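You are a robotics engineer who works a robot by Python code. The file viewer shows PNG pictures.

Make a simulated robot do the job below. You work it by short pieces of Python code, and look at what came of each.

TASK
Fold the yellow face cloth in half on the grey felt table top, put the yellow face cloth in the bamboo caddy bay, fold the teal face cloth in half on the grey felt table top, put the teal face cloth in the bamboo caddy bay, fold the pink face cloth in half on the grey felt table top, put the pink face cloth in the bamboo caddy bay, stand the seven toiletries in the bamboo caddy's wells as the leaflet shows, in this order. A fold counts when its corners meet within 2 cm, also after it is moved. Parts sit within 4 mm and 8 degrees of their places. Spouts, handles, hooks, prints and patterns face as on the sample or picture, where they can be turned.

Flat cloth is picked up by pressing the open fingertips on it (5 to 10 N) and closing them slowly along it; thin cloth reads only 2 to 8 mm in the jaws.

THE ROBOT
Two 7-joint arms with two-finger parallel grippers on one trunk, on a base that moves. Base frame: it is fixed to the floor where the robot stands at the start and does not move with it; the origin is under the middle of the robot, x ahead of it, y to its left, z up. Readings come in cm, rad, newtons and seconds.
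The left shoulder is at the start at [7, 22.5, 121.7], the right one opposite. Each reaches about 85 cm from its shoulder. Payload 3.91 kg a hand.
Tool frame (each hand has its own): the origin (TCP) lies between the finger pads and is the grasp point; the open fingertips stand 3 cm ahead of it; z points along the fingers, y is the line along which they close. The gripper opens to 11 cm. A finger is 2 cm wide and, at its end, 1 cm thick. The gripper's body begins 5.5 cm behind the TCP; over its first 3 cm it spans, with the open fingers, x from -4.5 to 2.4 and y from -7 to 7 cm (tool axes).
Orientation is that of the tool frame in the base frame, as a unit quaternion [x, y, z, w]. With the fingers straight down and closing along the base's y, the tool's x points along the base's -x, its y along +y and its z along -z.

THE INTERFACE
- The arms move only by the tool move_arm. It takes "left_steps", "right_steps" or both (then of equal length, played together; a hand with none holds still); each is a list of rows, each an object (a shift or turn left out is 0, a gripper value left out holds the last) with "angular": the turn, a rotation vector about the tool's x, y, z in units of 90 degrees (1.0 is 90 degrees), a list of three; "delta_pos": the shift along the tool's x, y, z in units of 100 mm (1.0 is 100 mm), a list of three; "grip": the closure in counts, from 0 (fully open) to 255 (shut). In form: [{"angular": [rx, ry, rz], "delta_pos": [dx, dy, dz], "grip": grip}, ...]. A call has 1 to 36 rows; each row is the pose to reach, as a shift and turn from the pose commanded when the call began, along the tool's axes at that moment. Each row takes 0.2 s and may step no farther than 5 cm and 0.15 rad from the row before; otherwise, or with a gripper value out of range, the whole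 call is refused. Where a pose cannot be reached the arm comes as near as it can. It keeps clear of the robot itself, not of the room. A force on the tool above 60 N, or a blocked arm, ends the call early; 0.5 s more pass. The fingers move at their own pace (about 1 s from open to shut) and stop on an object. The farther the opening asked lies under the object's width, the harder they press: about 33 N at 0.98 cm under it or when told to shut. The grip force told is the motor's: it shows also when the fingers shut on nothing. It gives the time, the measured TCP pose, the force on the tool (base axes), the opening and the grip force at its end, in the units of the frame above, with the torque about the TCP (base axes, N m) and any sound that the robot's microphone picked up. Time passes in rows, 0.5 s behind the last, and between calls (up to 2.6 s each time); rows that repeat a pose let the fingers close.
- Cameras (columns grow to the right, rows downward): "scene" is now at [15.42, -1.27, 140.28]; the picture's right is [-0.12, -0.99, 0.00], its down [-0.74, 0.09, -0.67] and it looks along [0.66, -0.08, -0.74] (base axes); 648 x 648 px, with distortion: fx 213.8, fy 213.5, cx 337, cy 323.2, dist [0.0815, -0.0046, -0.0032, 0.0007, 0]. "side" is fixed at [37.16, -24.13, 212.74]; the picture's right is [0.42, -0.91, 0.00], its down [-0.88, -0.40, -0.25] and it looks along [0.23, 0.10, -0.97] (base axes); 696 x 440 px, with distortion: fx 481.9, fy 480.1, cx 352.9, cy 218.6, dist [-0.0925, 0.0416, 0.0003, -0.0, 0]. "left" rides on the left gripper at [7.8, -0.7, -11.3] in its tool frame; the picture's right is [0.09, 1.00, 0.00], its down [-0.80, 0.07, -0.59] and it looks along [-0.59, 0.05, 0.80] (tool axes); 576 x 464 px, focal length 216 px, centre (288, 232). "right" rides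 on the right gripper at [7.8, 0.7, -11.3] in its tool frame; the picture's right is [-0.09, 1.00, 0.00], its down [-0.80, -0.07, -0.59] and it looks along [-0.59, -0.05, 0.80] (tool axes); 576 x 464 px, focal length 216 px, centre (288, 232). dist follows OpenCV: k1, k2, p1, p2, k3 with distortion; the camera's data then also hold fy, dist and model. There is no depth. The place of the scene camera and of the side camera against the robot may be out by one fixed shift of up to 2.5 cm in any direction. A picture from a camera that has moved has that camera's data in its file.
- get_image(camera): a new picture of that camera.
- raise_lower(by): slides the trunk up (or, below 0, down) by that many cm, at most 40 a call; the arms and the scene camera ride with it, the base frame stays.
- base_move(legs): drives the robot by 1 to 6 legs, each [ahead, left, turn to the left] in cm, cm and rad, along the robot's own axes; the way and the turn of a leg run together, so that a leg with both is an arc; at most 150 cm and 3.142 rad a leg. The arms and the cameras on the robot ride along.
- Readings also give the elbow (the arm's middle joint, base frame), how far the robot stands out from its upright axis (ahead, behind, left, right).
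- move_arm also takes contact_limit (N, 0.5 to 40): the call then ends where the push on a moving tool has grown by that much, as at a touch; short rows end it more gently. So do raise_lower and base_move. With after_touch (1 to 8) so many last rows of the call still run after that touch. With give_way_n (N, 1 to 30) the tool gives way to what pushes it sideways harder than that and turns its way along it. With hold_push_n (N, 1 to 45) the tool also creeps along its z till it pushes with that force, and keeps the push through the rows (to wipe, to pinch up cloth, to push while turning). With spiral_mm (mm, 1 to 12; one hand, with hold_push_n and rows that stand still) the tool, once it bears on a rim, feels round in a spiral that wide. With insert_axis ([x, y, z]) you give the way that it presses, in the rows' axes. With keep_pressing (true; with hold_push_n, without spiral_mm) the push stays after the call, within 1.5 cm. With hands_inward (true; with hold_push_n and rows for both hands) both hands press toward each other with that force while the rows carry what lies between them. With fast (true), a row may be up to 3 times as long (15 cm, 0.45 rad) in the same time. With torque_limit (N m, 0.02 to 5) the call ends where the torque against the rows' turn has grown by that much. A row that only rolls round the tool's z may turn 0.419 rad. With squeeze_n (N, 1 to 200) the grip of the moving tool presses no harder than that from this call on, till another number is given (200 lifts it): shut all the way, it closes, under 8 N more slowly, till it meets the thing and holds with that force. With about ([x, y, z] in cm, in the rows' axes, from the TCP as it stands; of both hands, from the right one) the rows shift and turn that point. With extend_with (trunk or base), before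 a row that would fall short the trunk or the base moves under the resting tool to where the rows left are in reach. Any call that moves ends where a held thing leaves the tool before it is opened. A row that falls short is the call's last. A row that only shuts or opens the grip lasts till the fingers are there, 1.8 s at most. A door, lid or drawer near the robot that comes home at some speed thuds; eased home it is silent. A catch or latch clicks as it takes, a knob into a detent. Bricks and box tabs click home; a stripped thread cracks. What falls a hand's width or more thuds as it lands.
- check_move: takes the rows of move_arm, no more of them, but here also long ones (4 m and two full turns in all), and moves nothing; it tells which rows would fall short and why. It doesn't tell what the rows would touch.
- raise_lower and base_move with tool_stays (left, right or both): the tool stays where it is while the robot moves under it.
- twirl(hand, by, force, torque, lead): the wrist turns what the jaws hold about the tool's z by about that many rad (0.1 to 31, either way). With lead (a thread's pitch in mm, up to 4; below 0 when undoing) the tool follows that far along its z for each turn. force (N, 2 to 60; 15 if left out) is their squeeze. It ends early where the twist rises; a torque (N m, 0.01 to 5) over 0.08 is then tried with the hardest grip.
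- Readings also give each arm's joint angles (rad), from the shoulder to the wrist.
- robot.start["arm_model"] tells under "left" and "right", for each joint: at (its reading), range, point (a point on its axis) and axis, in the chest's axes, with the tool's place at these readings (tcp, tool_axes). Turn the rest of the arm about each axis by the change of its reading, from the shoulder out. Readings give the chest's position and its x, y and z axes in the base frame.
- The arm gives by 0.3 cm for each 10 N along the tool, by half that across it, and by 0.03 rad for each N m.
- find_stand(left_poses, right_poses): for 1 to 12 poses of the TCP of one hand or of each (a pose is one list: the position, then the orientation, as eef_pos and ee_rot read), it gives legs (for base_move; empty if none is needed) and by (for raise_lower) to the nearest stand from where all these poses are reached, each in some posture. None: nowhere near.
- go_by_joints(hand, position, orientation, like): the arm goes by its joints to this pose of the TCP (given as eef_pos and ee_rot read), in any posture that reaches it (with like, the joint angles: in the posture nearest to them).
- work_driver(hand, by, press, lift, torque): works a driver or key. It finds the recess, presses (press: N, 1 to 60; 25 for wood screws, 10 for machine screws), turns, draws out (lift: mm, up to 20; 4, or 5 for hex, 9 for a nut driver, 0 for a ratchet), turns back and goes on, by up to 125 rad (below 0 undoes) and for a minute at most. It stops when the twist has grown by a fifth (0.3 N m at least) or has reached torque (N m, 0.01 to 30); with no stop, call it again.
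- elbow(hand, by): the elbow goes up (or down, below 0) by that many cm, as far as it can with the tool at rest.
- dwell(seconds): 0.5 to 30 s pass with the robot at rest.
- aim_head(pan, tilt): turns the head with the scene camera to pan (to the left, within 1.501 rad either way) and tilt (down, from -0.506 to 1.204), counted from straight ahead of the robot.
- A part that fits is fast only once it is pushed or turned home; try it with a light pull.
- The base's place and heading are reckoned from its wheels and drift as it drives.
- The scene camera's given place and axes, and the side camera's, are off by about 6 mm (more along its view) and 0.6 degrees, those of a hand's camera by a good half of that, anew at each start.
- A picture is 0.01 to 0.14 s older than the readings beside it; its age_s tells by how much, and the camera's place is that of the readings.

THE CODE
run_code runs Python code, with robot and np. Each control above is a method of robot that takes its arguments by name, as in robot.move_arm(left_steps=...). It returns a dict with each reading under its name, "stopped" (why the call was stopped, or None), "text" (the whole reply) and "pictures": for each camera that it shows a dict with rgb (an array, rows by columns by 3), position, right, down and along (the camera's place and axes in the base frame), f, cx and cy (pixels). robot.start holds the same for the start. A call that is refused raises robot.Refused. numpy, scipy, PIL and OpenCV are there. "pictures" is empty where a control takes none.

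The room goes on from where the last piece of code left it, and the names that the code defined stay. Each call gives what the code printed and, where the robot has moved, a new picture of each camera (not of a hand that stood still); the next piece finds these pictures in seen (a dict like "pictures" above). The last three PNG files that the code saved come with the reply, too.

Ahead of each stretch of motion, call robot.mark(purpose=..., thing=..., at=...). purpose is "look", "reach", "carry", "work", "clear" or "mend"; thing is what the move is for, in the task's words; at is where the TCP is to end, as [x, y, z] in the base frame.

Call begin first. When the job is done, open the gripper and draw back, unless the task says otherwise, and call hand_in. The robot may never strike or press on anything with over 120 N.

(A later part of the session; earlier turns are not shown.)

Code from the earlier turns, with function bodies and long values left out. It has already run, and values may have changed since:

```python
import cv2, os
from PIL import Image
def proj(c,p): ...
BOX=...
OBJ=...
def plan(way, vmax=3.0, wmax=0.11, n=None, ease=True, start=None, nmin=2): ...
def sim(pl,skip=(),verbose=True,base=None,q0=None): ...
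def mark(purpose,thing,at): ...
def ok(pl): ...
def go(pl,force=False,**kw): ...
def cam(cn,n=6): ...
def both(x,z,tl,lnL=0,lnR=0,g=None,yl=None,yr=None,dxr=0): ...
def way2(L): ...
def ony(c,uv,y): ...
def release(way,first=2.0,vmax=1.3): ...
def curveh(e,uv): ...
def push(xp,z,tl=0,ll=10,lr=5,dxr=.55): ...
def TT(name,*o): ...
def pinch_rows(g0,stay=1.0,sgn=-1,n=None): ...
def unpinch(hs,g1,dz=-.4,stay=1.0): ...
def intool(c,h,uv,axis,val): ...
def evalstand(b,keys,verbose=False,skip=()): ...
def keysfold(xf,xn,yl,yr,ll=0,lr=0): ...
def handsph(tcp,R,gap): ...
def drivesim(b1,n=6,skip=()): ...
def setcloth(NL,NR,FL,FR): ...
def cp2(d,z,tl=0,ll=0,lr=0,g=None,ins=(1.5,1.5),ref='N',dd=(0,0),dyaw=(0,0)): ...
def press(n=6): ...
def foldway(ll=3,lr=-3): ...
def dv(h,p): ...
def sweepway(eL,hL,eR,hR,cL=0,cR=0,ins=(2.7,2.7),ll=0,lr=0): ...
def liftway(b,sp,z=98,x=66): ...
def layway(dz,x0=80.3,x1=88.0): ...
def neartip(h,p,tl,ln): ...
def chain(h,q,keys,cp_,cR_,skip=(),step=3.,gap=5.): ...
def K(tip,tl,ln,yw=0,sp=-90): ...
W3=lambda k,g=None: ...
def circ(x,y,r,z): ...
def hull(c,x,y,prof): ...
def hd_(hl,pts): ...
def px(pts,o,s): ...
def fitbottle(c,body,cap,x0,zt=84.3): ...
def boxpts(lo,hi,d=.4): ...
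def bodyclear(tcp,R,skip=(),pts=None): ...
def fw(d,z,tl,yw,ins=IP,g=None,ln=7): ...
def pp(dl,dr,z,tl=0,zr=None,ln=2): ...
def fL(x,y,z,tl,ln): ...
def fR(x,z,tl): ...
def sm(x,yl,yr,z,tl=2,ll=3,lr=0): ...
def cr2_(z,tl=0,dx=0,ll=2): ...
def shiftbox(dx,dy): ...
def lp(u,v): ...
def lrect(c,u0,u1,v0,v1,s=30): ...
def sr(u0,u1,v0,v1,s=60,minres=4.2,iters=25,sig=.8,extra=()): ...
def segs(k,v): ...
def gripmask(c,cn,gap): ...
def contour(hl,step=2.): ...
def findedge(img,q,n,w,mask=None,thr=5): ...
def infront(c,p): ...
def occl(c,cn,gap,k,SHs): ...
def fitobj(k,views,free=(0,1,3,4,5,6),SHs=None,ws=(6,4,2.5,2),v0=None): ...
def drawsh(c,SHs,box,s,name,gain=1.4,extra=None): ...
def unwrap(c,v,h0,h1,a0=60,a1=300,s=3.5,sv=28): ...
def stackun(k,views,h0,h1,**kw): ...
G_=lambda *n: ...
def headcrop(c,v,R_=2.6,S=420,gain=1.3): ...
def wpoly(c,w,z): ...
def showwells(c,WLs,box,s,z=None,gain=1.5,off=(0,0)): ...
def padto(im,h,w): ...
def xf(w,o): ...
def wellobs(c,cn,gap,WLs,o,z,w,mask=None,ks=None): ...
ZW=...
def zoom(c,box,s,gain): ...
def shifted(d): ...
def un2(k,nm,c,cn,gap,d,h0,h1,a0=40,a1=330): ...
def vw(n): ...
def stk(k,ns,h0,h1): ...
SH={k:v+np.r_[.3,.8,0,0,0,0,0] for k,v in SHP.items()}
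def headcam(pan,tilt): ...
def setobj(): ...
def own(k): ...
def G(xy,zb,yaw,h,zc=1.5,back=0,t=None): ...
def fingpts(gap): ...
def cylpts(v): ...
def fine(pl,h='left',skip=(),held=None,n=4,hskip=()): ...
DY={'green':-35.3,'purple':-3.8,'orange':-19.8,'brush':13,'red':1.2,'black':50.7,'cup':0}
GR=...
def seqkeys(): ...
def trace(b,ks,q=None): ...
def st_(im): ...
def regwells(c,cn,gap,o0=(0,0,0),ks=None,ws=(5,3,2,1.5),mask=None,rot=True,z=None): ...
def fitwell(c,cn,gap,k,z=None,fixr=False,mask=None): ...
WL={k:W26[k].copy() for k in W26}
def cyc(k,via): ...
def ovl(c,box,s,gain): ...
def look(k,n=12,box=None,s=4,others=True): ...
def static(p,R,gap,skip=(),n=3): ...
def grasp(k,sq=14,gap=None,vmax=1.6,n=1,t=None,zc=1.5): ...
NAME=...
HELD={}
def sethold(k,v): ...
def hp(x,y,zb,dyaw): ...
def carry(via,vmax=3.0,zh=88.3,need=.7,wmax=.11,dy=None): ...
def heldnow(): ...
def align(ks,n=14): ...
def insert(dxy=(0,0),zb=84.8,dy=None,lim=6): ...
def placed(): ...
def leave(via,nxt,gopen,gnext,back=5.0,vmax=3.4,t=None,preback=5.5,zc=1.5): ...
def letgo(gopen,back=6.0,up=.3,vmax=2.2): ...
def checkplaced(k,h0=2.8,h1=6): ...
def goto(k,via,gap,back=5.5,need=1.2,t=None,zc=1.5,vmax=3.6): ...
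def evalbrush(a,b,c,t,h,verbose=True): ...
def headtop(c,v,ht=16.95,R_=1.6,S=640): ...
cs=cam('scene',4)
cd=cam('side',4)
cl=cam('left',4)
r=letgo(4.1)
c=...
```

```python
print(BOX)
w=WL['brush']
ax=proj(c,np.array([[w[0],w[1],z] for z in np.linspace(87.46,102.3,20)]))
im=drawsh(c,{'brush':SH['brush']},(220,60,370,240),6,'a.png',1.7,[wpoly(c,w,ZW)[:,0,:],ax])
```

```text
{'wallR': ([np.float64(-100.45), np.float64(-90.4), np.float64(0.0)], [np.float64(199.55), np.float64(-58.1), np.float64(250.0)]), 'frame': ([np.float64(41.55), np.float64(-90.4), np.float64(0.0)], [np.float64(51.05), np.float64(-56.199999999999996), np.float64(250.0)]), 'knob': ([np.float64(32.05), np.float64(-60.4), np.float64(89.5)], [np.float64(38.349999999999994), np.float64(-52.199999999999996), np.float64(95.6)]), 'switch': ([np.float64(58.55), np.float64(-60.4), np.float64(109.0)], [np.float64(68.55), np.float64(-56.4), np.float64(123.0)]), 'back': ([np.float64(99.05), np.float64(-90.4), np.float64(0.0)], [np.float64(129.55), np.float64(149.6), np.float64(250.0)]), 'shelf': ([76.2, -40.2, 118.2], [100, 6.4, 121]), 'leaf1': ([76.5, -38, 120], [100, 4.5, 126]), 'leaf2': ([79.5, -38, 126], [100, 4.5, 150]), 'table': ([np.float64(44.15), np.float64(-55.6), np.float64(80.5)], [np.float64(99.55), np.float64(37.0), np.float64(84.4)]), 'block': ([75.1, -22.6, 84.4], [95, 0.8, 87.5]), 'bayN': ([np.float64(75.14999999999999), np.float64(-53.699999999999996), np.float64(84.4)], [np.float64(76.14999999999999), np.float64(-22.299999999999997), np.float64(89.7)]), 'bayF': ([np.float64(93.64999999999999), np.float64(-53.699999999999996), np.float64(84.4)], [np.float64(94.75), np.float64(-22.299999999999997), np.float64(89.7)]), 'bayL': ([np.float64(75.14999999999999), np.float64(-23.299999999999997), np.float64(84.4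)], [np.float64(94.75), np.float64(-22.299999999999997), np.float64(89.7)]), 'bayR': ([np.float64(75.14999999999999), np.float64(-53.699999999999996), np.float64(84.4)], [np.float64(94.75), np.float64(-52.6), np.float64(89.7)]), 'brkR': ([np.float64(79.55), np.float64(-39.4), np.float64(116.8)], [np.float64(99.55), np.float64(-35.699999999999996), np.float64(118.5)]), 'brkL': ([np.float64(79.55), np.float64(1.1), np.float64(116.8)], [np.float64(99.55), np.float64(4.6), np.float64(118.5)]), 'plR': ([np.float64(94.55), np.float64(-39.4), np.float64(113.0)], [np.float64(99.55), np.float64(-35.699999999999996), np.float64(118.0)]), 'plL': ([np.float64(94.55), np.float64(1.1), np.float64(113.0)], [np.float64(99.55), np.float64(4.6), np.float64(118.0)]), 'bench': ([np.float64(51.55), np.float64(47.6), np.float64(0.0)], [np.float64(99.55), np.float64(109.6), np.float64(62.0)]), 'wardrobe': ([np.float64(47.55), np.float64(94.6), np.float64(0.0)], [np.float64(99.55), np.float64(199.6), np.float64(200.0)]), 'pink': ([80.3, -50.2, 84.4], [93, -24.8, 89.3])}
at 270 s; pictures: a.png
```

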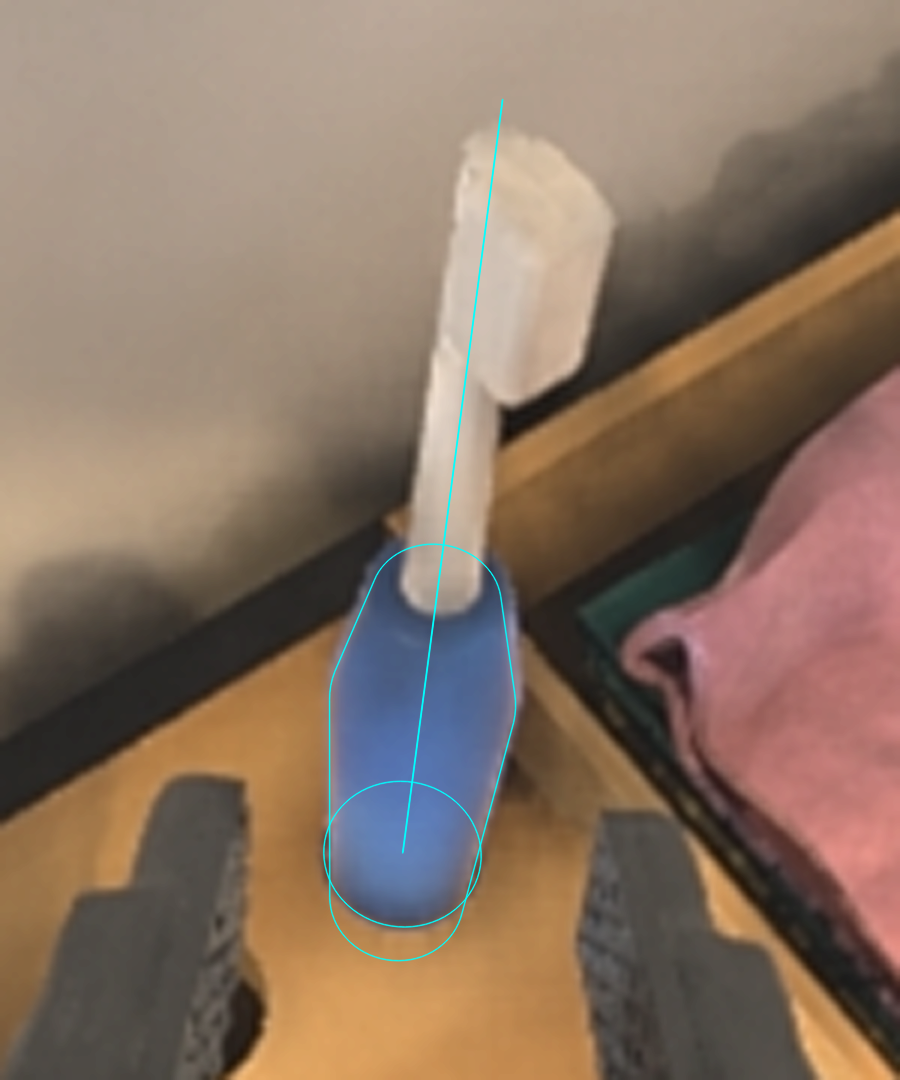

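```python
DY['orange']=-19.3
OBJ['brush^^^']=[89.71-.6,-19.3,.75,85+14.3,85+17.2]
print(OBJ)
w=WL['orange']
for t in (45,52,60):
  for h in (5.0,5.6,6.2):
    for yw in (0,9,18):
        p,R=G(w[:2],85.05,yw,h,t=t); print(t,h,yw,end=' '); static(p,R,3.9,skip=own('orange'),n=4)
```

```text
{'purple': [np.float64(89.71420204848317), np.float64(-2.5203450166494843), np.float64(2.0601541323034995), np.float64(85.0), np.float64(94.87588967600112)], 'purple^': [np.float64(89.71420204848317), np.float64(-2.5203450166494843), np.float64(1.2727308266851831), np.float64(94.67588967600112), np.float64(97.27581840401581)], 'green': [np.float64(89.71673502343828), np.float64(-8.514174699348203), np.float64(1.754443381150772), np.float64(85.0), np.float64(93.59618261628965)], 'green^': [np.float64(89.71673502343828), np.float64(-8.514174699348203), np.float64(1.1856555464538436), np.float64(93.39618261628965), np.float64(95.78281544726195)], 'orange': [np.float64(74.00387705307732), np.float64(9.94230489570071), np.float64(1.6493733904506287), np.float64(84.3), np.float64(91.48752810519481)], 'orange^': [np.float64(74.00387705307732), np.float64(9.94230489570071), np.float64(1.0955733326212715), np.float64(91.28752810519481), np.float64(93.44829200089711)], 'red': [np.float64(76.95249076058036), np.float64(20.167531606771757), np.float64(2.561818951747638), np.float64(84.3), np.float64(88.2426368287014)], 'red^': [np.float64(76.95249076058036), np.float64(20.167531606771757), np.float64(2.5282170392710666), np.float64(88.04263682870139), np.float64(90.29641987863312)], 'black': [np.float64(89.82091847419818), np.float64(26.70465369747796), np.float64(2.2589039551948358), np.float64(84.3), np.float64(90.39885314067416)], 'black^': [np.float64(89.82091847419818), np.float64(26.70465369747796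), np.float64(2.2508629442378685), np.float64(90.19885314067416), np.float64(92.86455801289542)], 'brush': [np.float64(89.70559067078737), np.float64(-19.298029585426445), np.float64(1.38863649256893), np.float64(85.0), np.float64(93.23863855552224)], 'brush^': [np.float64(89.70559067078737), np.float64(-19.298029585426445), 1.2, np.float64(93.03863855552224), np.float64(95.54353689586826)], 'brush^^': [np.float64(89.70559067078737), np.float64(-19.298029585426445), 0.95, np.float64(95.54353689586826), np.float64(102.2)], 'cup': [np.float64(90.76880187511512), np.float64(7.438713957901013), np.float64(3.2414612796695907), np.float64(84.3), np.float64(92.52378579996781)], 'brush^^^': [89.11, -19.3, 0.75, 99.3, 102.2]}
45 5.0 0 [('f:brush', 0.3), ('f:green', 0.34), ('f:block', 0.78), ('f:brush^', 0.89)]
45 5.0 9 [('f:brush', 0.18), ('f:green', 0.28), ('f:brush^', 0.3), ('f:block', 0.78)]
45 5.0 18 [('f:brush', -0.2), ('f:brush^', -0.12), ('f:green', 0.35), ('b:brush^^', 0.68)]
45 5.6 0 [('f:brush', 0.3), ('f:green', 0.34), ('f:brush^', 0.66), ('f:green^', 1.15)]
45 5.6 9 [('f:brush', 0.24), ('f:green', 0.28), ('f:brush^', 0.3), ('f:brush^^', 1.35)]
45 5.6 18 [('f:brush^', -0.12), ('f:brush', 0.05), ('f:green', 0.35), ('b:brush^^', 0.68)]
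45 6.2 0 [('f:brush', 0.3), ('f:green', 0.34), ('f:brush^', 0.51), ('f:green^', 0.98)]
45 6.2 9 [('f:brush', 0.24), ('f:green', 0.28), ('f:brush^', 0.3), ('f:brush^^', 0.99)]
45 6.2 18 [('f:brush^', -0.12), ('f:brush', 0.05), ('f:green', 0.35), ('f:brush^^', 0.46)]
52 5.0 0 [('f:brush', 0.3), ('f:green', 0.34), ('f:block', 0.84), ('f:brush^', 1.12)]
52 5.0 9 [('f:brush', 0.24), ('f:green', 0.29), ('f:brush^', 0.54), ('f:block', 0.84)]
52 5.0 18 [('f:brush', -0.1), ('f:brush^', -0.05), ('f:green', 0.4), ('f:block', 0.84)]
52 5.6 0 [('f:brush', 0.3), ('f:green', 0.34), ('f:brush^', 0.79), ('f:green^', 1.3)]
52 5.6 9 [('f:brush', 0.24), ('f:green', 0.29), ('f:brush^', 0.49), ('f:block', 1.44)]
52 5.6 18 [('f:brush^', -0.05), ('f:brush', 0.04), ('f:green', 0.4), ('f:brush^^', 1.3)]
52 6.2 0 [('f:brush', 0.3), ('f:green', 0.34), ('f:brush^', 0.56), ('f:green^', 1.05)]
52 6.2 9 [('f:brush', 0.24), ('f:green', 0.29), ('f:brush^', 0.43), ('f:green^', 1.29)]
52 6.2 18 [('f:brush^', -0.05), ('f:brush', 0.04), ('f:green', 0.4), ('f:brush^^', 0.88)]
60 5.0 0 [('f:brush', 0.3), ('f:green', 0.34), ('f:block', 0.93), ('f:brush^', 1.38)]
60 5.0 9 [('f:brush', 0.24), ('f:green', 0.32), ('f:brush^', 0.87), ('f:block', 0.93)]
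60 5.0 18 [('f:brush', -0.04), ('f:brush^', 0.25), ('f:green', 0.47), ('f:block', 0.93)]
60 5.6 0 [('f:brush', 0.3), ('f:green', 0.34), ('f:brush^', 0.97), ('f:green^', 1.48)]
60 5.6 9 [('f:brush', 0.24), ('f:green', 0.32), ('f:brush^', 0.65), ('f:block', 1.53)]
60 5.6 18 [('f:brush', 0.04), ('f:brush^', 0.15), ('f:green', 0.47), ('f:block', 1.53)]
60 6.2 0 [('f:brush', 0.3), ('f:green', 0.34), ('f:brush^', 0.63), ('f:green^', 1.15)]
60 6.2 9 [('f:brush', 0.24), ('f:green', 0.32), ('f:brush^', 0.44), ('f:green^', 1.37)]
60 6.2 18 [('f:brush', 0.04), ('f:brush^', 0.15), ('f:green', 0.47), ('f:brush^^', 1.43)]
at 270 s; pictures: none, as the robot has not moved
```

```python
_setobj0=setobj
def setobj():
    _setobj0()
    OBJ['brush^^^']=[SH['brush'][0]-.6,SH['brush'][1],.75,85+14.3,85+17.2]
setobj()
GR['orange']={'h':5.6,'yp':23}
def trygoto(k,via,gap,back=5.5,t=None,zc=1.5,vmax=3.6):
    v=SH[k]; g=GR[k]; pre=G(v[:2],v[2],g['yp'],g['h'],back=back,t=t,zc=zc)
    w=[W3(x_) for x_ in via]+[W3(pre,gap)]; i=min(1,len(w)-1); w[i]=(*w[i][:2],gap)
    pl=plan({'left':w},vmax=vmax,wmax=.125); sim(pl); m=fine(pl); print('pre',pre[0]); return pl
via=[K([81,-12,97.5],52,0,-28,-180),K([73,0,96.5],52,0,2,-180)]
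pl=trygoto('orange',via,5.5)
for p,R,g in pl['left'][2]: print(p.round(1),g)
```

```text
left 12 rows; ik err 0.0 margin 0.31 q [ 1.02  1.23 -1.93  2.13  0.11 -1.43 -1.03] [('shelf', 2.3), ('f:orange^', 2.4), ('f:orange', 2.8), ('leaf1', 3.7)]
arms apart 19.6
[('f:orange^', 2.25), ('f:orange', 2.62), ('f:brush^', 3.48), ('f:brush^^', 3.61)]
pre [68.93  7.79 94.21]
[ 84.2 -14.9  97.5] 4.13
[ 82.1 -13.5  98.5] 4.13
[ 79.6 -11.6  99.3] 4.13
[77.4 -9.4 99.3] 4.337358741107817
[75.2 -7.1 99.2] 4.642630864689425
[73.2 -4.6 99. ] 4.947902988271035
[71.5 -2.1 98.6] 5.253175111852643
[70.5  0.4 98.3] 5.5
[69.7  2.9 97.3] 5.5
[69.1  5.4 95.9] 5.5
[69.   7.  94.7] 5.5
[68.9  7.8 94.2] 5.5
at 270 s; pictures: none, as the robot has not moved
```

```python
r=goto('orange',via,5.5)
if r is not None:
    c,v=look('orange')
    Image.fromarray(cv2.resize(unwrap(c,v,2.0,6.0,90,310,4,40),None,fx=1.2,fy=1.2)).save('b.png')
```

```text
left 12 rows; ik err 0.0 margin 0.31 q [ 1.02  1.23 -1.93  2.13  0.11 -1.43 -1.03] [('shelf', 2.3), ('f:orange^', 2.4), ('f:orange', 2.8), ('leaf1', 3.7)]
arms apart 19.6
[('f:orange^', 2.25), ('f:orange', 2.62), ('f:brush^', 3.48), ('f:brush^^', 3.61)]
t 273.6 stopped: None
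  left tcp [68.84  7.68 94.23] tip [71.01  8.6  92.37] F [-1.9  1.2 -0.7] gap 5.54 gf 0.0 q [ 1.01  1.23 -1.9   2.12 -0.02 -1.43 -0.93] elb [50.4, 31.1, 126.8]
  right tcp [ 65.77 -42.55  97.15] tip [ 67.36 -42.97  94.64] F [ 0.4  1.9 -0.2] gap 4.47 gf 0.1 q [ 0.04  0.02 -0.26  1.86  0.29 -1.31  1.17] elb [21.0, -35.9, 103.8]
  > left joints allow a turn about the tool's z of: [3.491, -5.236]
orange [74.    9.94] moved [-0. -0.] 0.17 [63, 55]
at 274 s; pictures: scene, left, side, a.png, b.png
```

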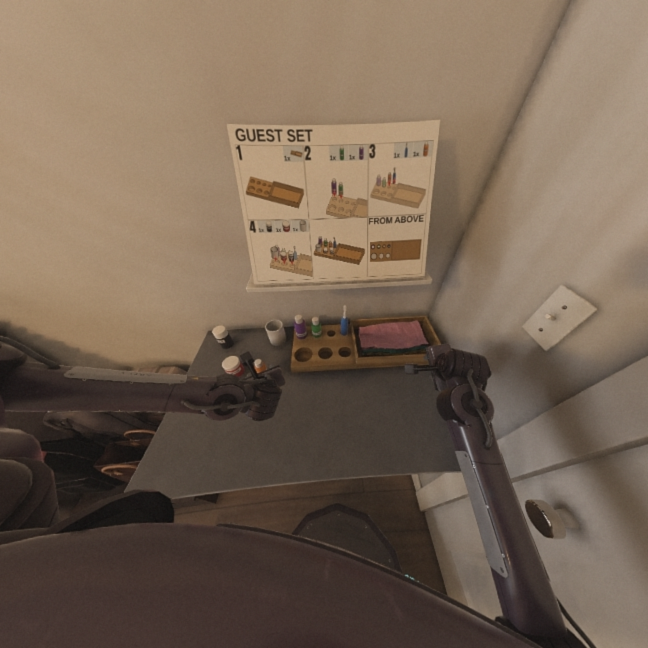

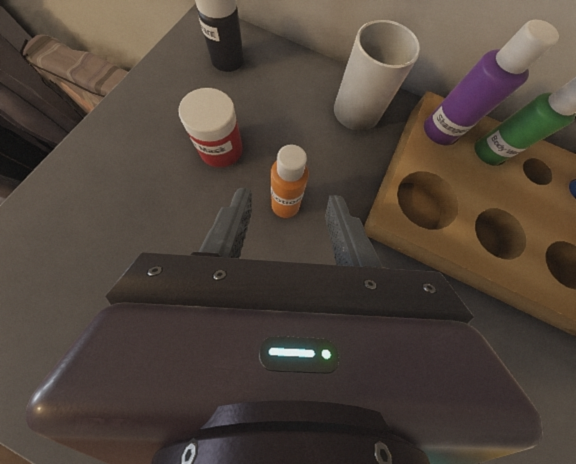

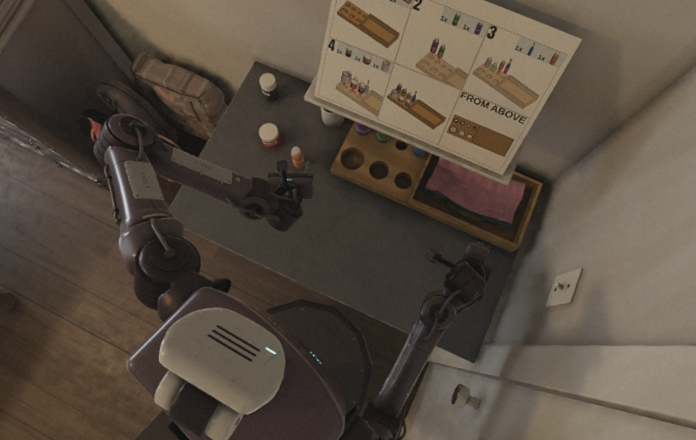

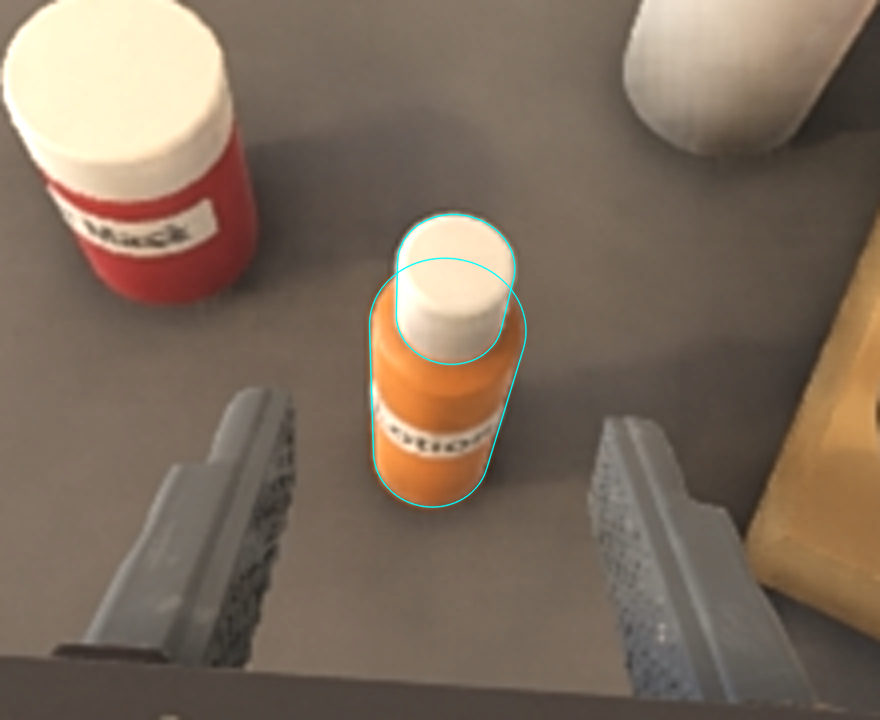

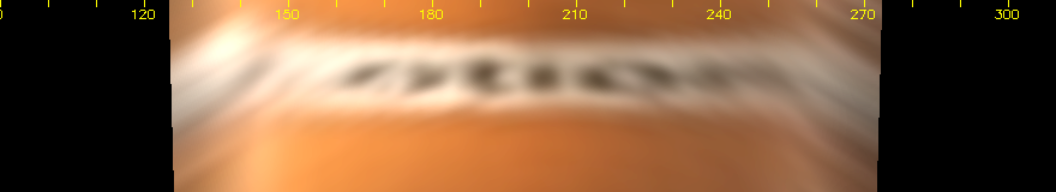

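```python
SH['orange'][:2]=v[:2]; setobj()
r=grasp('orange')
if r is not None:
    c,vh=look('orange',box=(200,110,380,270),s=5.5)
    Image.fromarray(cv2.resize(unwrap(c,vh,2.0,6.0,90,310,4,40),None,fx=1.2,fy=1.2)).save('b.png')
```

```text
left 6 rows; ik err 0.0 margin 0.4 q [ 0.98  1.18 -1.87  1.94 -0.02 -1.3  -0.92] [('f:red^', 4.4), ('f:red', 4.6), ('f:block', 5.6), ('table', 6.3)]
arms apart 27.2
[('f:orange', 1.12), ('f:orange^', 1.67), ('f:table', 3.79), ('b:orange^', 3.96)]
t 277.1 stopped: None
  left tcp [72.9   9.49 90.8 ] tip [75.07 10.43 88.95] F [-0.8  1.8 -2. ] gap 3.04 gf 11.6 q [ 0.98  1.17 -1.87  1.94 -0.03 -1.31 -0.91] elb [51.1, 30.1, 125.7]
  right tcp [ 65.77 -42.57  97.16] tip [ 67.36 -42.99  94.65] F [ 0.5  1.9 -0.3] gap 4.47 gf 0.0 q [ 0.04  0.02 -0.26  1.86  0.29 -1.31  1.17] elb [21.0, -35.9, 103.8]
  > left joints allow a turn about the tool's z of: [3.316, -6.283]
orange [74.02  9.98] moved [0.01 0.04] 0.24 [21, 42]
at 277 s; pictures: scene, left, side, a.png, b.png
```

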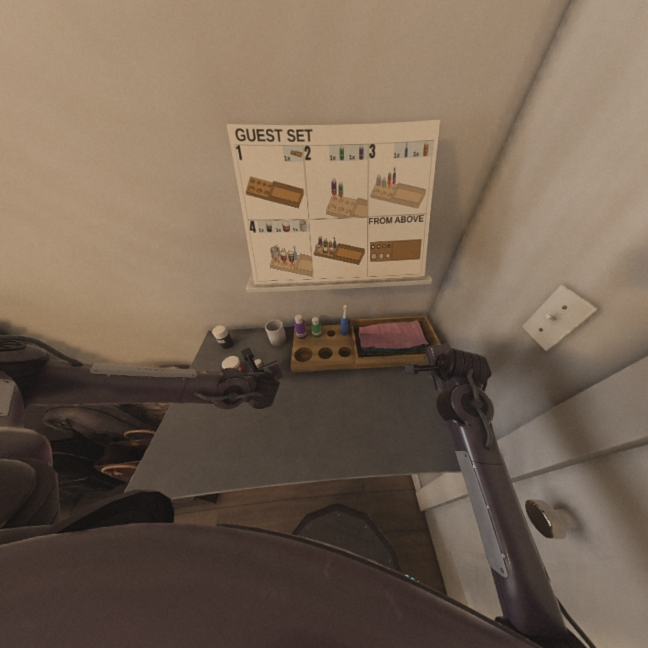

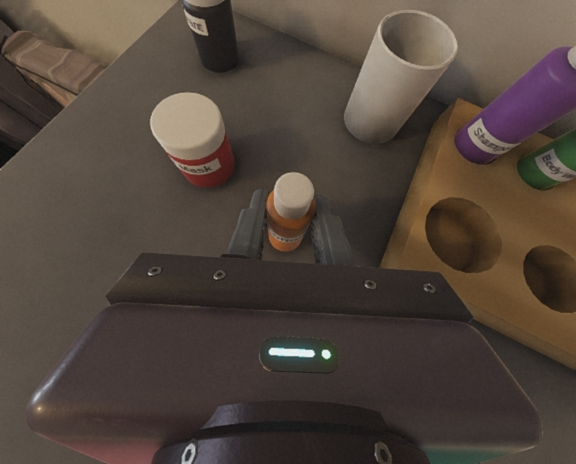

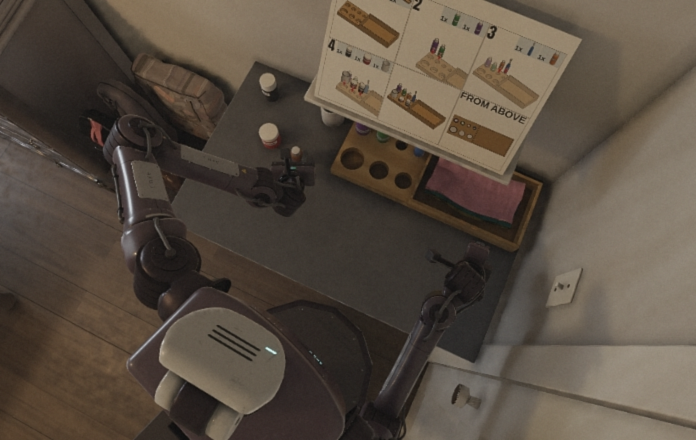

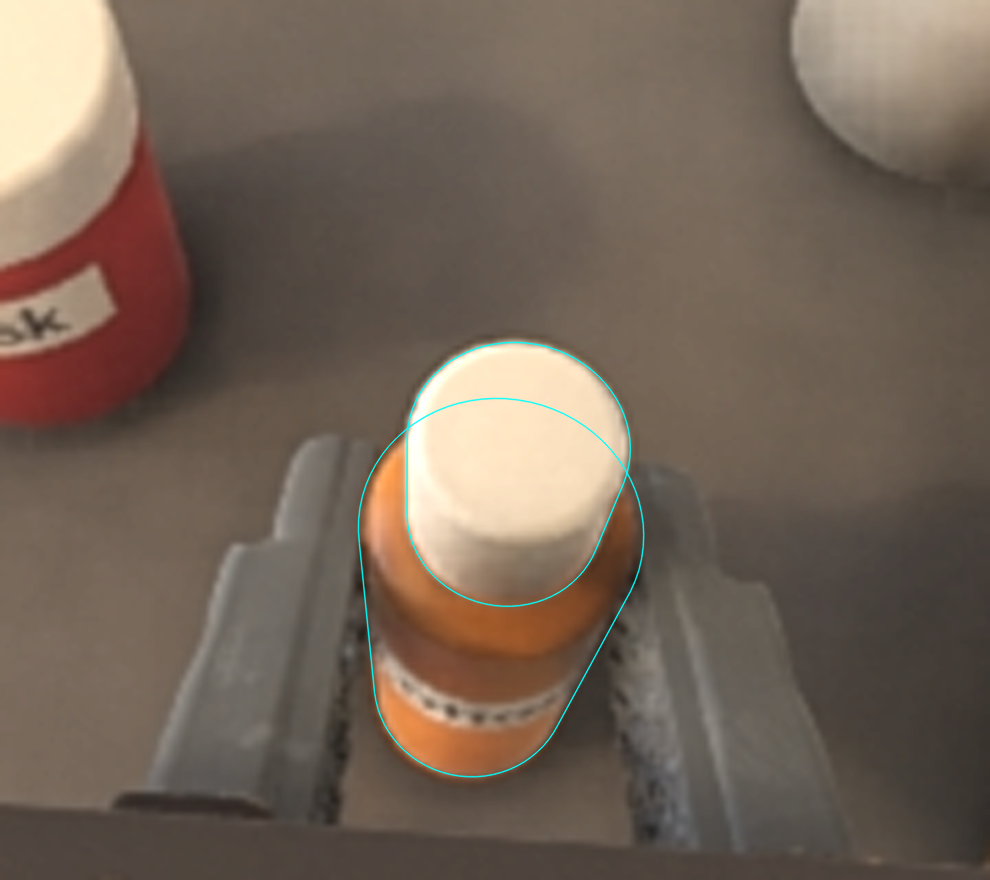

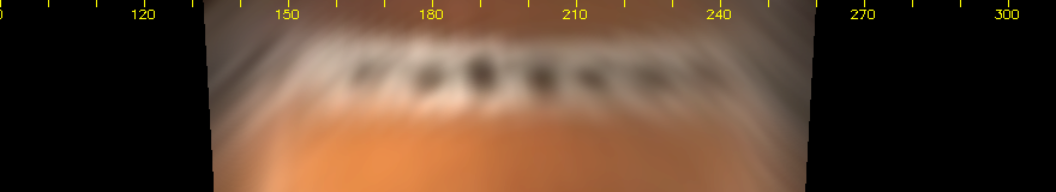

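```python
sethold('orange',vh); DY['orange']=-19.3
pl,m=carry([(74.0,9.4,86.8,.03),(74.8,4,89.0,.25),(78.5,-9.5,89.0,.85),(82.5,-14.1,88.7,1),(86.5,-14.2,88.4,1)])
for p,R,g in pl['left'][2]: print((p+R@HELD['B']).round(2))
```

```text
left 14 rows; ik err 0.0 margin 0.48 q [ 1.02  0.56 -1.46  1.32 -0.36 -1.07 -1.15] [('f:brush^', 1.2), ('f:brush', 1.2), ('f:green', 1.2), ('f:brush^^', 1.4)]
arms apart 11.2
[('f:brush', 0.73), ('h:block', 0.8), ('f:green', 0.87), ('f:brush^', 0.9), ('f:brush^^', 1.16)]
[74.    9.85 85.47]
[74.02  9.09 87.18]
[74.4   6.37 88.59]
[74.93  3.29 89.  ]
[75.51  0.35 89.  ]
[76.19 -2.67 89.  ]
[77.02 -5.64 89.  ]
[78.01 -8.41 89.  ]
[ 79.34 -11.09  88.96]
[ 81.37 -13.63  88.79]
[ 83.89 -14.16  88.58]
[ 86.93 -14.2   88.38]
[ 88.84 -14.15  88.32]
[ 89.72 -14.11  88.3 ]
at 277 s; pictures: none, as the robot has not moved
```

```python
mark('carry',NAME['orange'],pl['left'][2][-1][0]); r=go(pl)
if r is not None: d=align([])
```

```text
t 280.8 stopped: None
  left tcp [ 88.35 -14.26  94.84] tip [ 90.72 -14.1   93.  ] F [-3.4  1.4 -2.4] gap 3.04 gf 11.4 q [ 1.02  0.56 -1.48  1.34 -0.35 -1.07 -1.15] elb [58.4, 14.5, 120.1]
  right tcp [ 65.76 -42.61  97.13] tip [ 67.35 -43.02  94.62] F [ 0.3  2.  -0.3] gap 4.47 gf 0.1 q [ 0.04  0.03 -0.26  1.86  0.29 -1.31  1.17] elb [20.9, -35.9, 103.8]
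  > left joints allow a turn about the tool's z of: [2.967, -4.189]
held told [ 89.6  -14.17  88.35] seen [ 89.57 -14.16] 0.18
lean deg [-0.28 -0.02] yaw -19.5
to go [0.15 0.06]
at 281 s; pictures: scene, left, side, a.png
```

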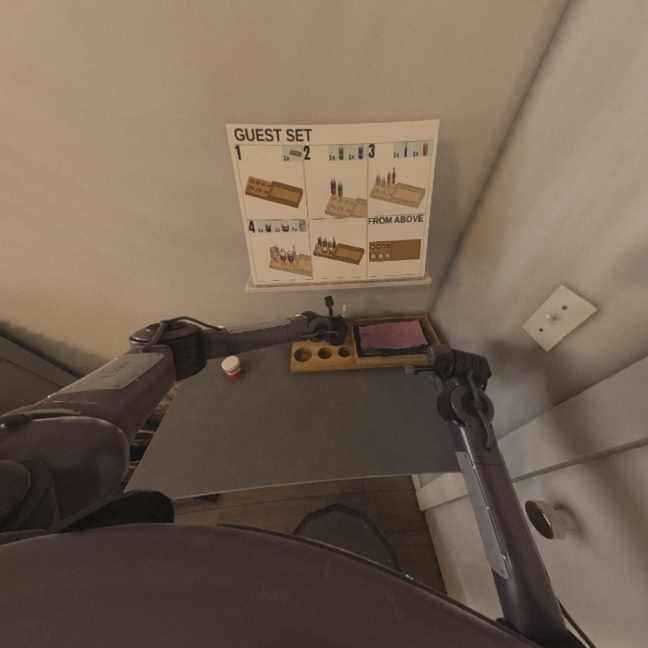

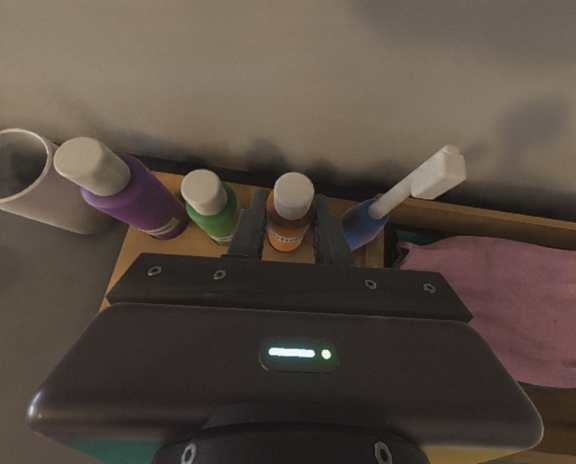

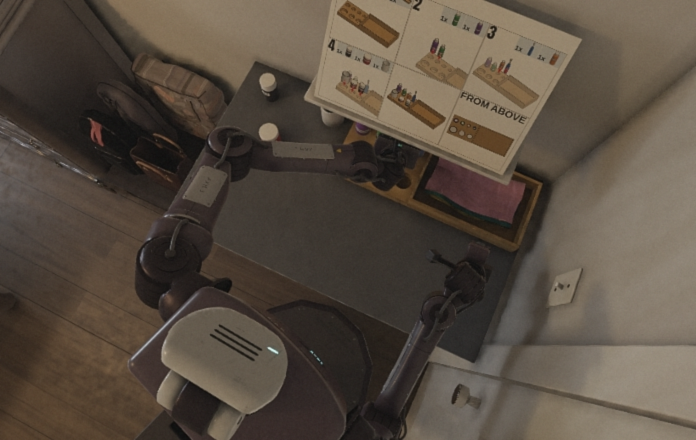

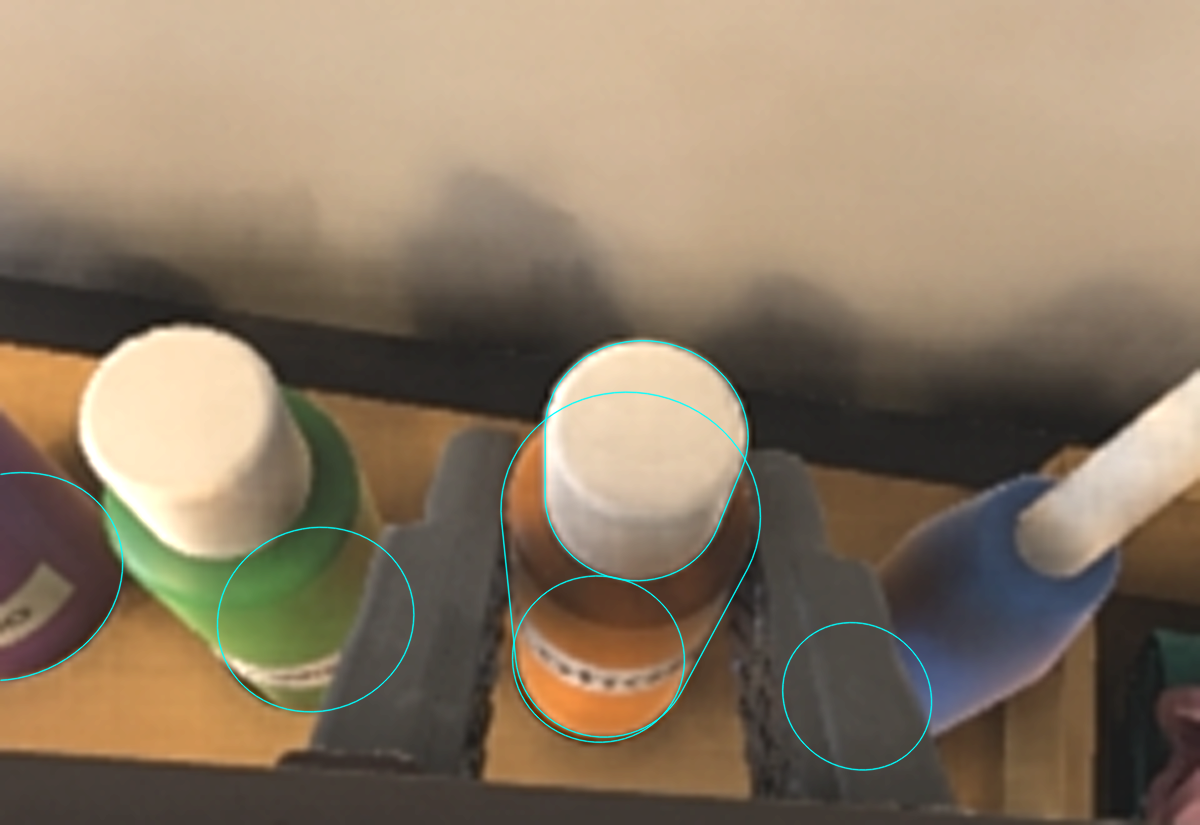

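```python
r=insert(dxy=np.array([0.,0.]),zb=84.9)
c=cam('left',8); v0=heldnow()
drawsh(c,{'orange':v0},(170,110,410,270),5,'a.png',1.7,[wpoly(c,x_,ZW)[:,0,:] for x_ in WL.values() if infront(c,[x_[0],x_[1],ZW])]);
```

```text
[('f:brush', 0.71), ('f:green', 0.76), ('f:brush^', 0.9), ('f:brush^^', 1.16)]
t 283.6 stopped: None
  left tcp [ 88.59 -14.16  91.6 ] tip [ 90.95 -13.99  89.75] F [-2.5  0.1  0.7] gap 3.04 gf 11.6 q [ 1.01  0.52 -1.55  1.24 -0.27 -1.02 -1.15] elb [58.3, 13.2, 119.4]
  right tcp [ 65.71 -42.61  97.15] tip [ 67.3  -43.02  94.64] F [ 0.3  2.  -0.4] gap 4.47 gf 0.0 q [ 0.04  0.03 -0.26  1.86  0.29 -1.31  1.17] elb [20.9, -35.9, 103.8]
  > left joints allow a turn about the tool's z of: [2.967, -4.189]
bottom [ 89.81 -14.06  85.1 ]
at 284 s; pictures: scene, left, side, a.png
```

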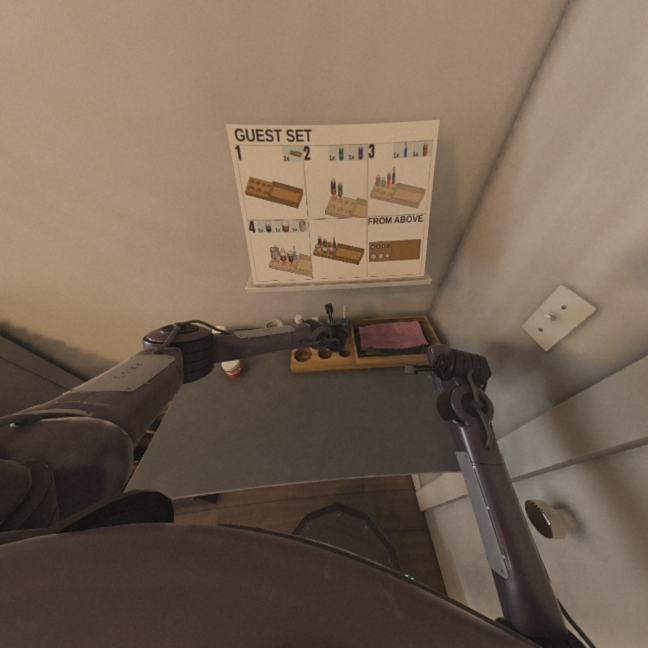

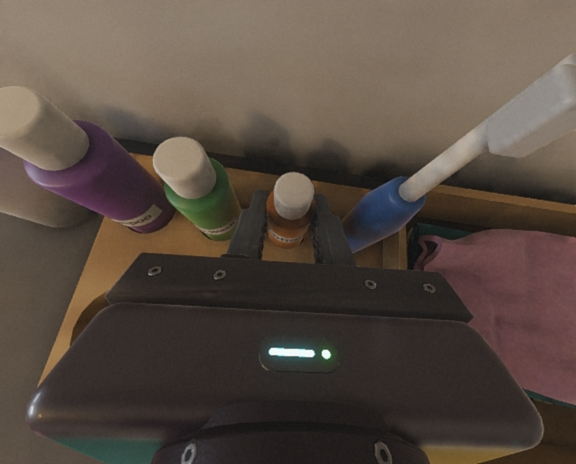

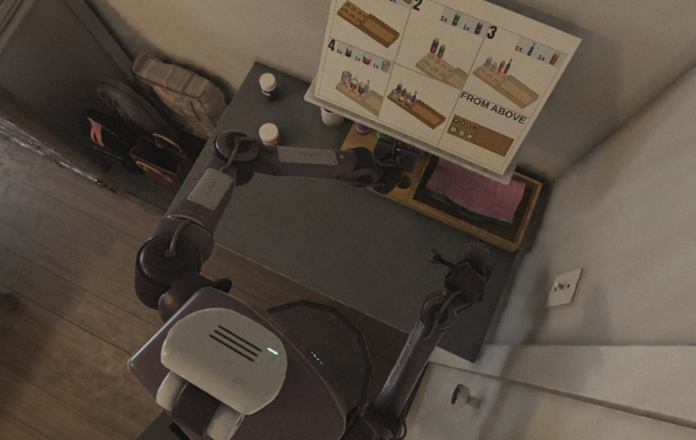

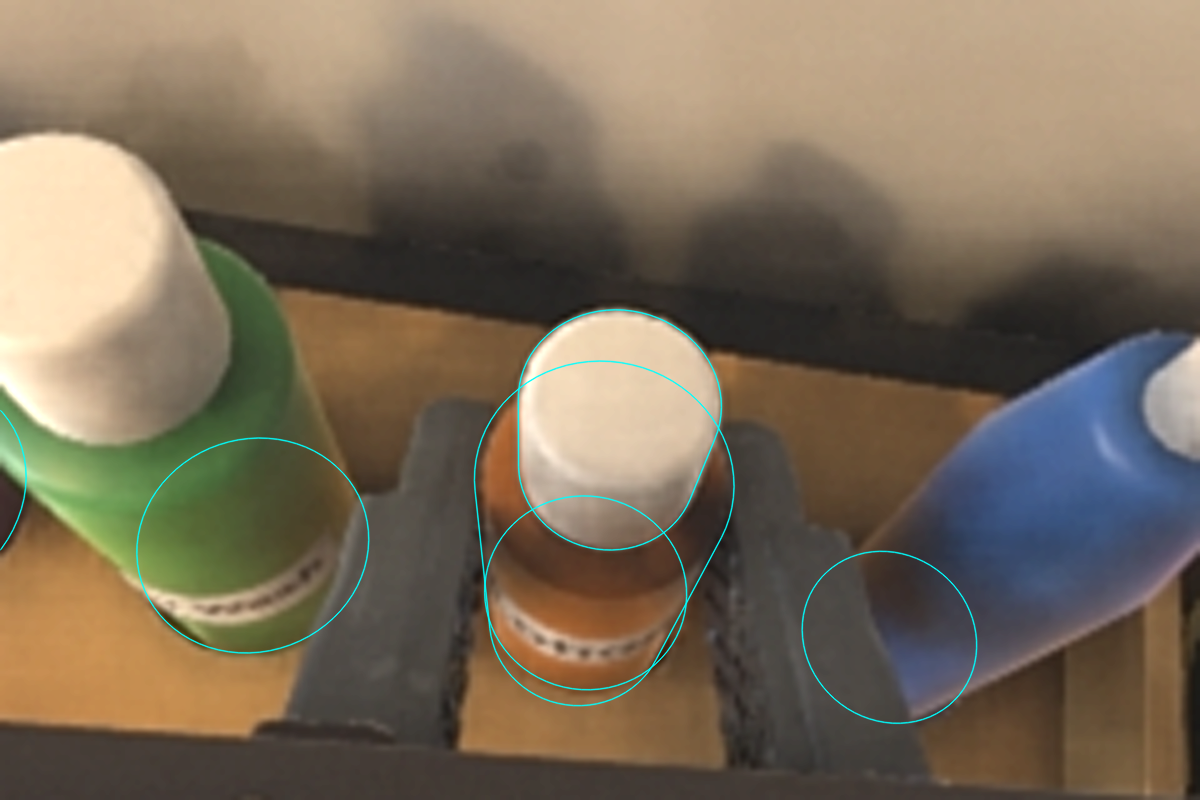

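```python
placed(); r=letgo(3.7)
if r is not None:
    c=cam('left',14)
    im=drawsh(c,{k:SH[k] for k in('purple','green','orange','brush')},(130,70,420,250),4,'a.png',1.7,[wpoly(c,x_,ZW)[:,0,:] for x_ in WL.values() if infront(c,[x_[0],x_[1],ZW])])
    Image.fromarray(unwrap(c,SH['orange'],2.5,5.5,90,270,6,50)).save('b.png')
```

```text
left 6 rows; ik err 0.0 margin 0.81 q [ 0.98  0.62 -1.45  1.51 -0.39 -1.2  -1.11] [('f:brush', 0.7), ('f:green', 0.9), ('f:brush^', 1.0), ('f:block', 1.6)]
arms apart 12.3
[('f:green', 0.39), ('f:brush', 0.42), ('f:brush^', 0.73), ('f:green^', 1.45)]
t 286.0 stopped: None
  left tcp [ 83.86 -14.48  95.43] tip [ 86.22 -14.31  93.58] F [-2.8  0.7 -2.1] gap 3.74 gf 0.0 q [ 0.98  0.62 -1.46  1.51 -0.38 -1.2  -1.11] elb [57.6, 16.2, 119.6]
  right tcp [ 65.76 -42.61  97.14] tip [ 67.35 -43.02  94.63] F [ 0.1  1.8 -0.6] gap 4.47 gf 0.0 q [ 0.04  0.03 -0.26  1.86  0.29 -1.31  1.17] elb [20.9, -35.9, 103.8]
  > left joints allow a turn about the tool's z of: [3.142, -4.538]
at 286 s; pictures: scene, left, side, a.png, b.png
```

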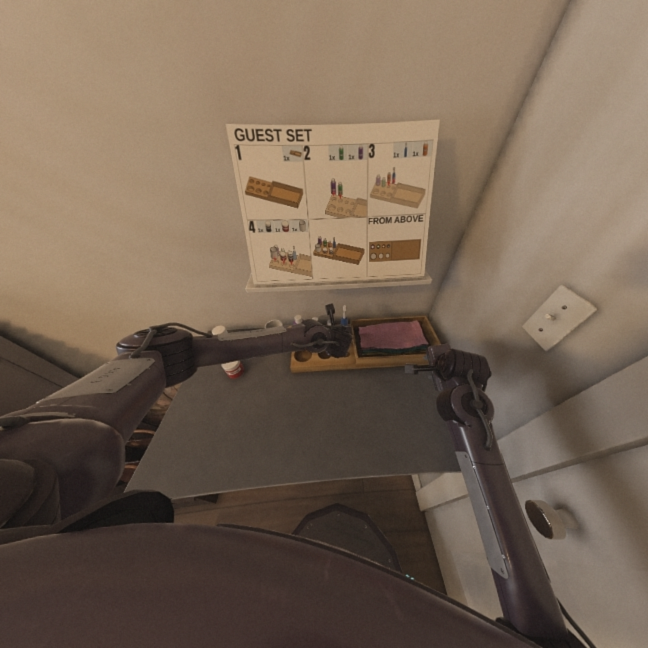

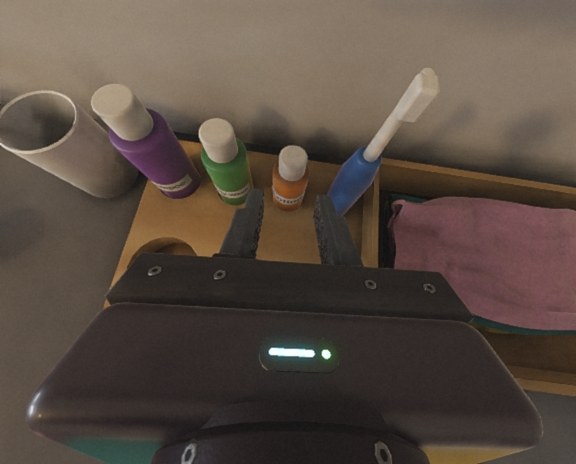

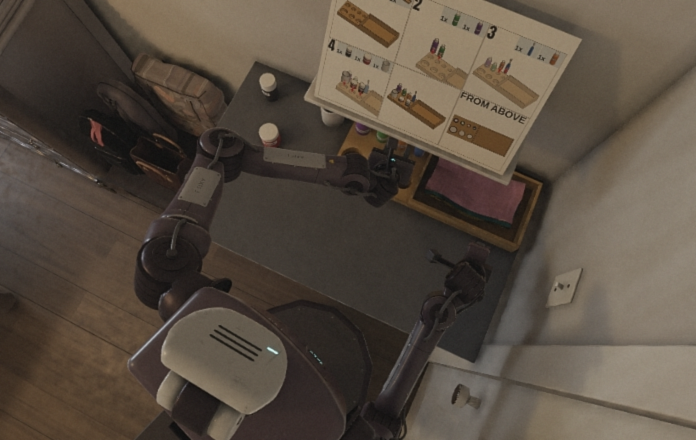

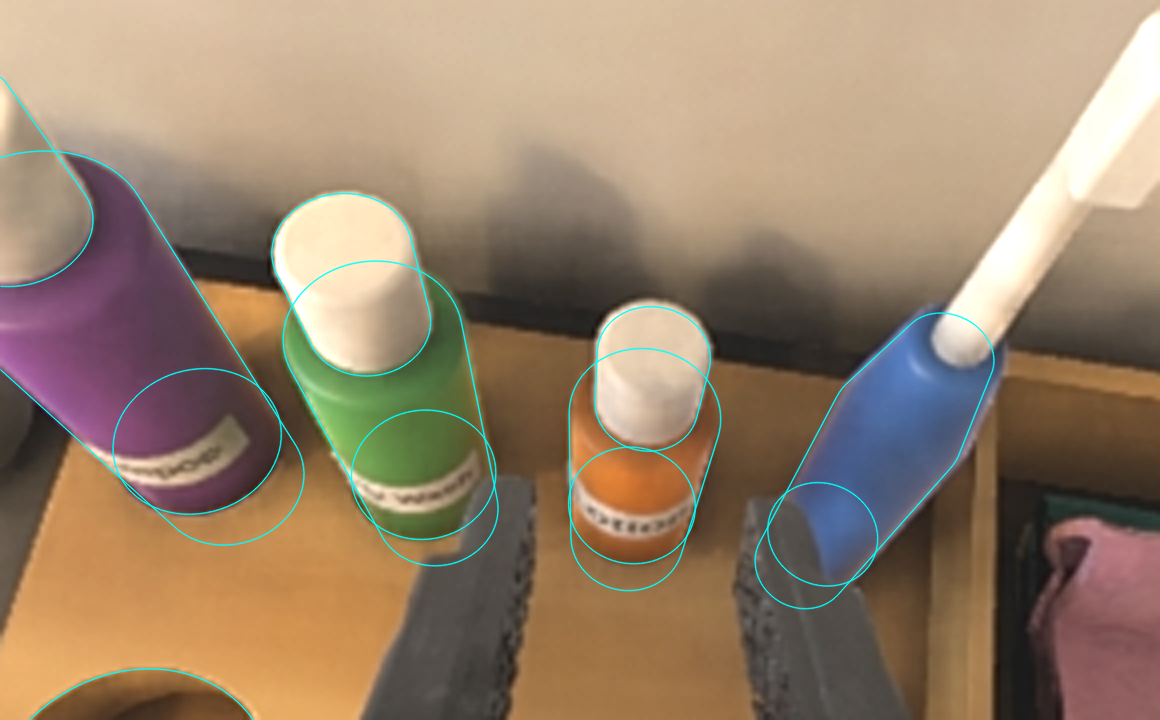

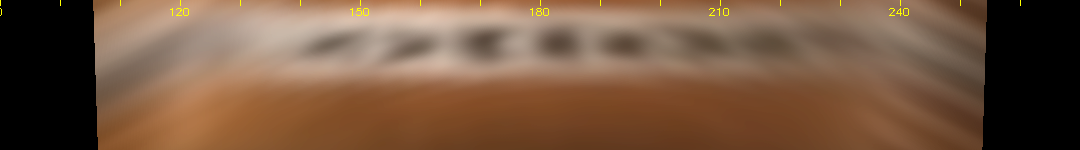

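```python
cs=cam('scene',8); cd=cam('side',8)
a_=drawsh(cs,{k:SH[k] for k in('red','black','cup')},(195,305,305,390),6,None,1.5)
b_=drawsh(cd,{k:SH[k] for k in('red','black','cup')},(240,60,350,145),6,None,1.5)
Image.fromarray(np.hstack([a_,b_])).save('a.png')
DY['black']=51.2
for yp in (-45,-35,-25,-15):
    v=SH['black']; w=WL['black']
    print('yp',yp); p,R=G(v[:2],v[2],yp,7.0); static(p,R,6.5,skip=own('black'))
    p,R=G(w[:2],85.05,yp+51.2,7.0); static(p,R,5.5,skip=own('black'))
```

```text
yp -45
[('b:black^', 4.26), ('f:back', 4.95), ('f:table', 5.19)]
[('f:bayL', 0.64), ('f:pink', 2.71), ('f:block', 2.84)]
yp -35
[('b:black^', 4.26), ('f:table', 5.19), ('f:back', 5.32)]
[('f:bayL', 0.68), ('f:pink', 2.71), ('f:block', 2.84)]
yp -25
[('b:black^', 4.26), ('b:red^', 4.79), ('f:table', 5.19)]
[('f:bayL', 0.85), ('f:pink', 2.81), ('f:block', 2.84)]
yp -15
[('b:black^', 4.26), ('b:red^', 4.45), ('f:table', 5.19)]
[('f:bayL', 1.17), ('f:block', 2.84), ('f:pink', 3.02)]
at 286 s; pictures: a.png
```

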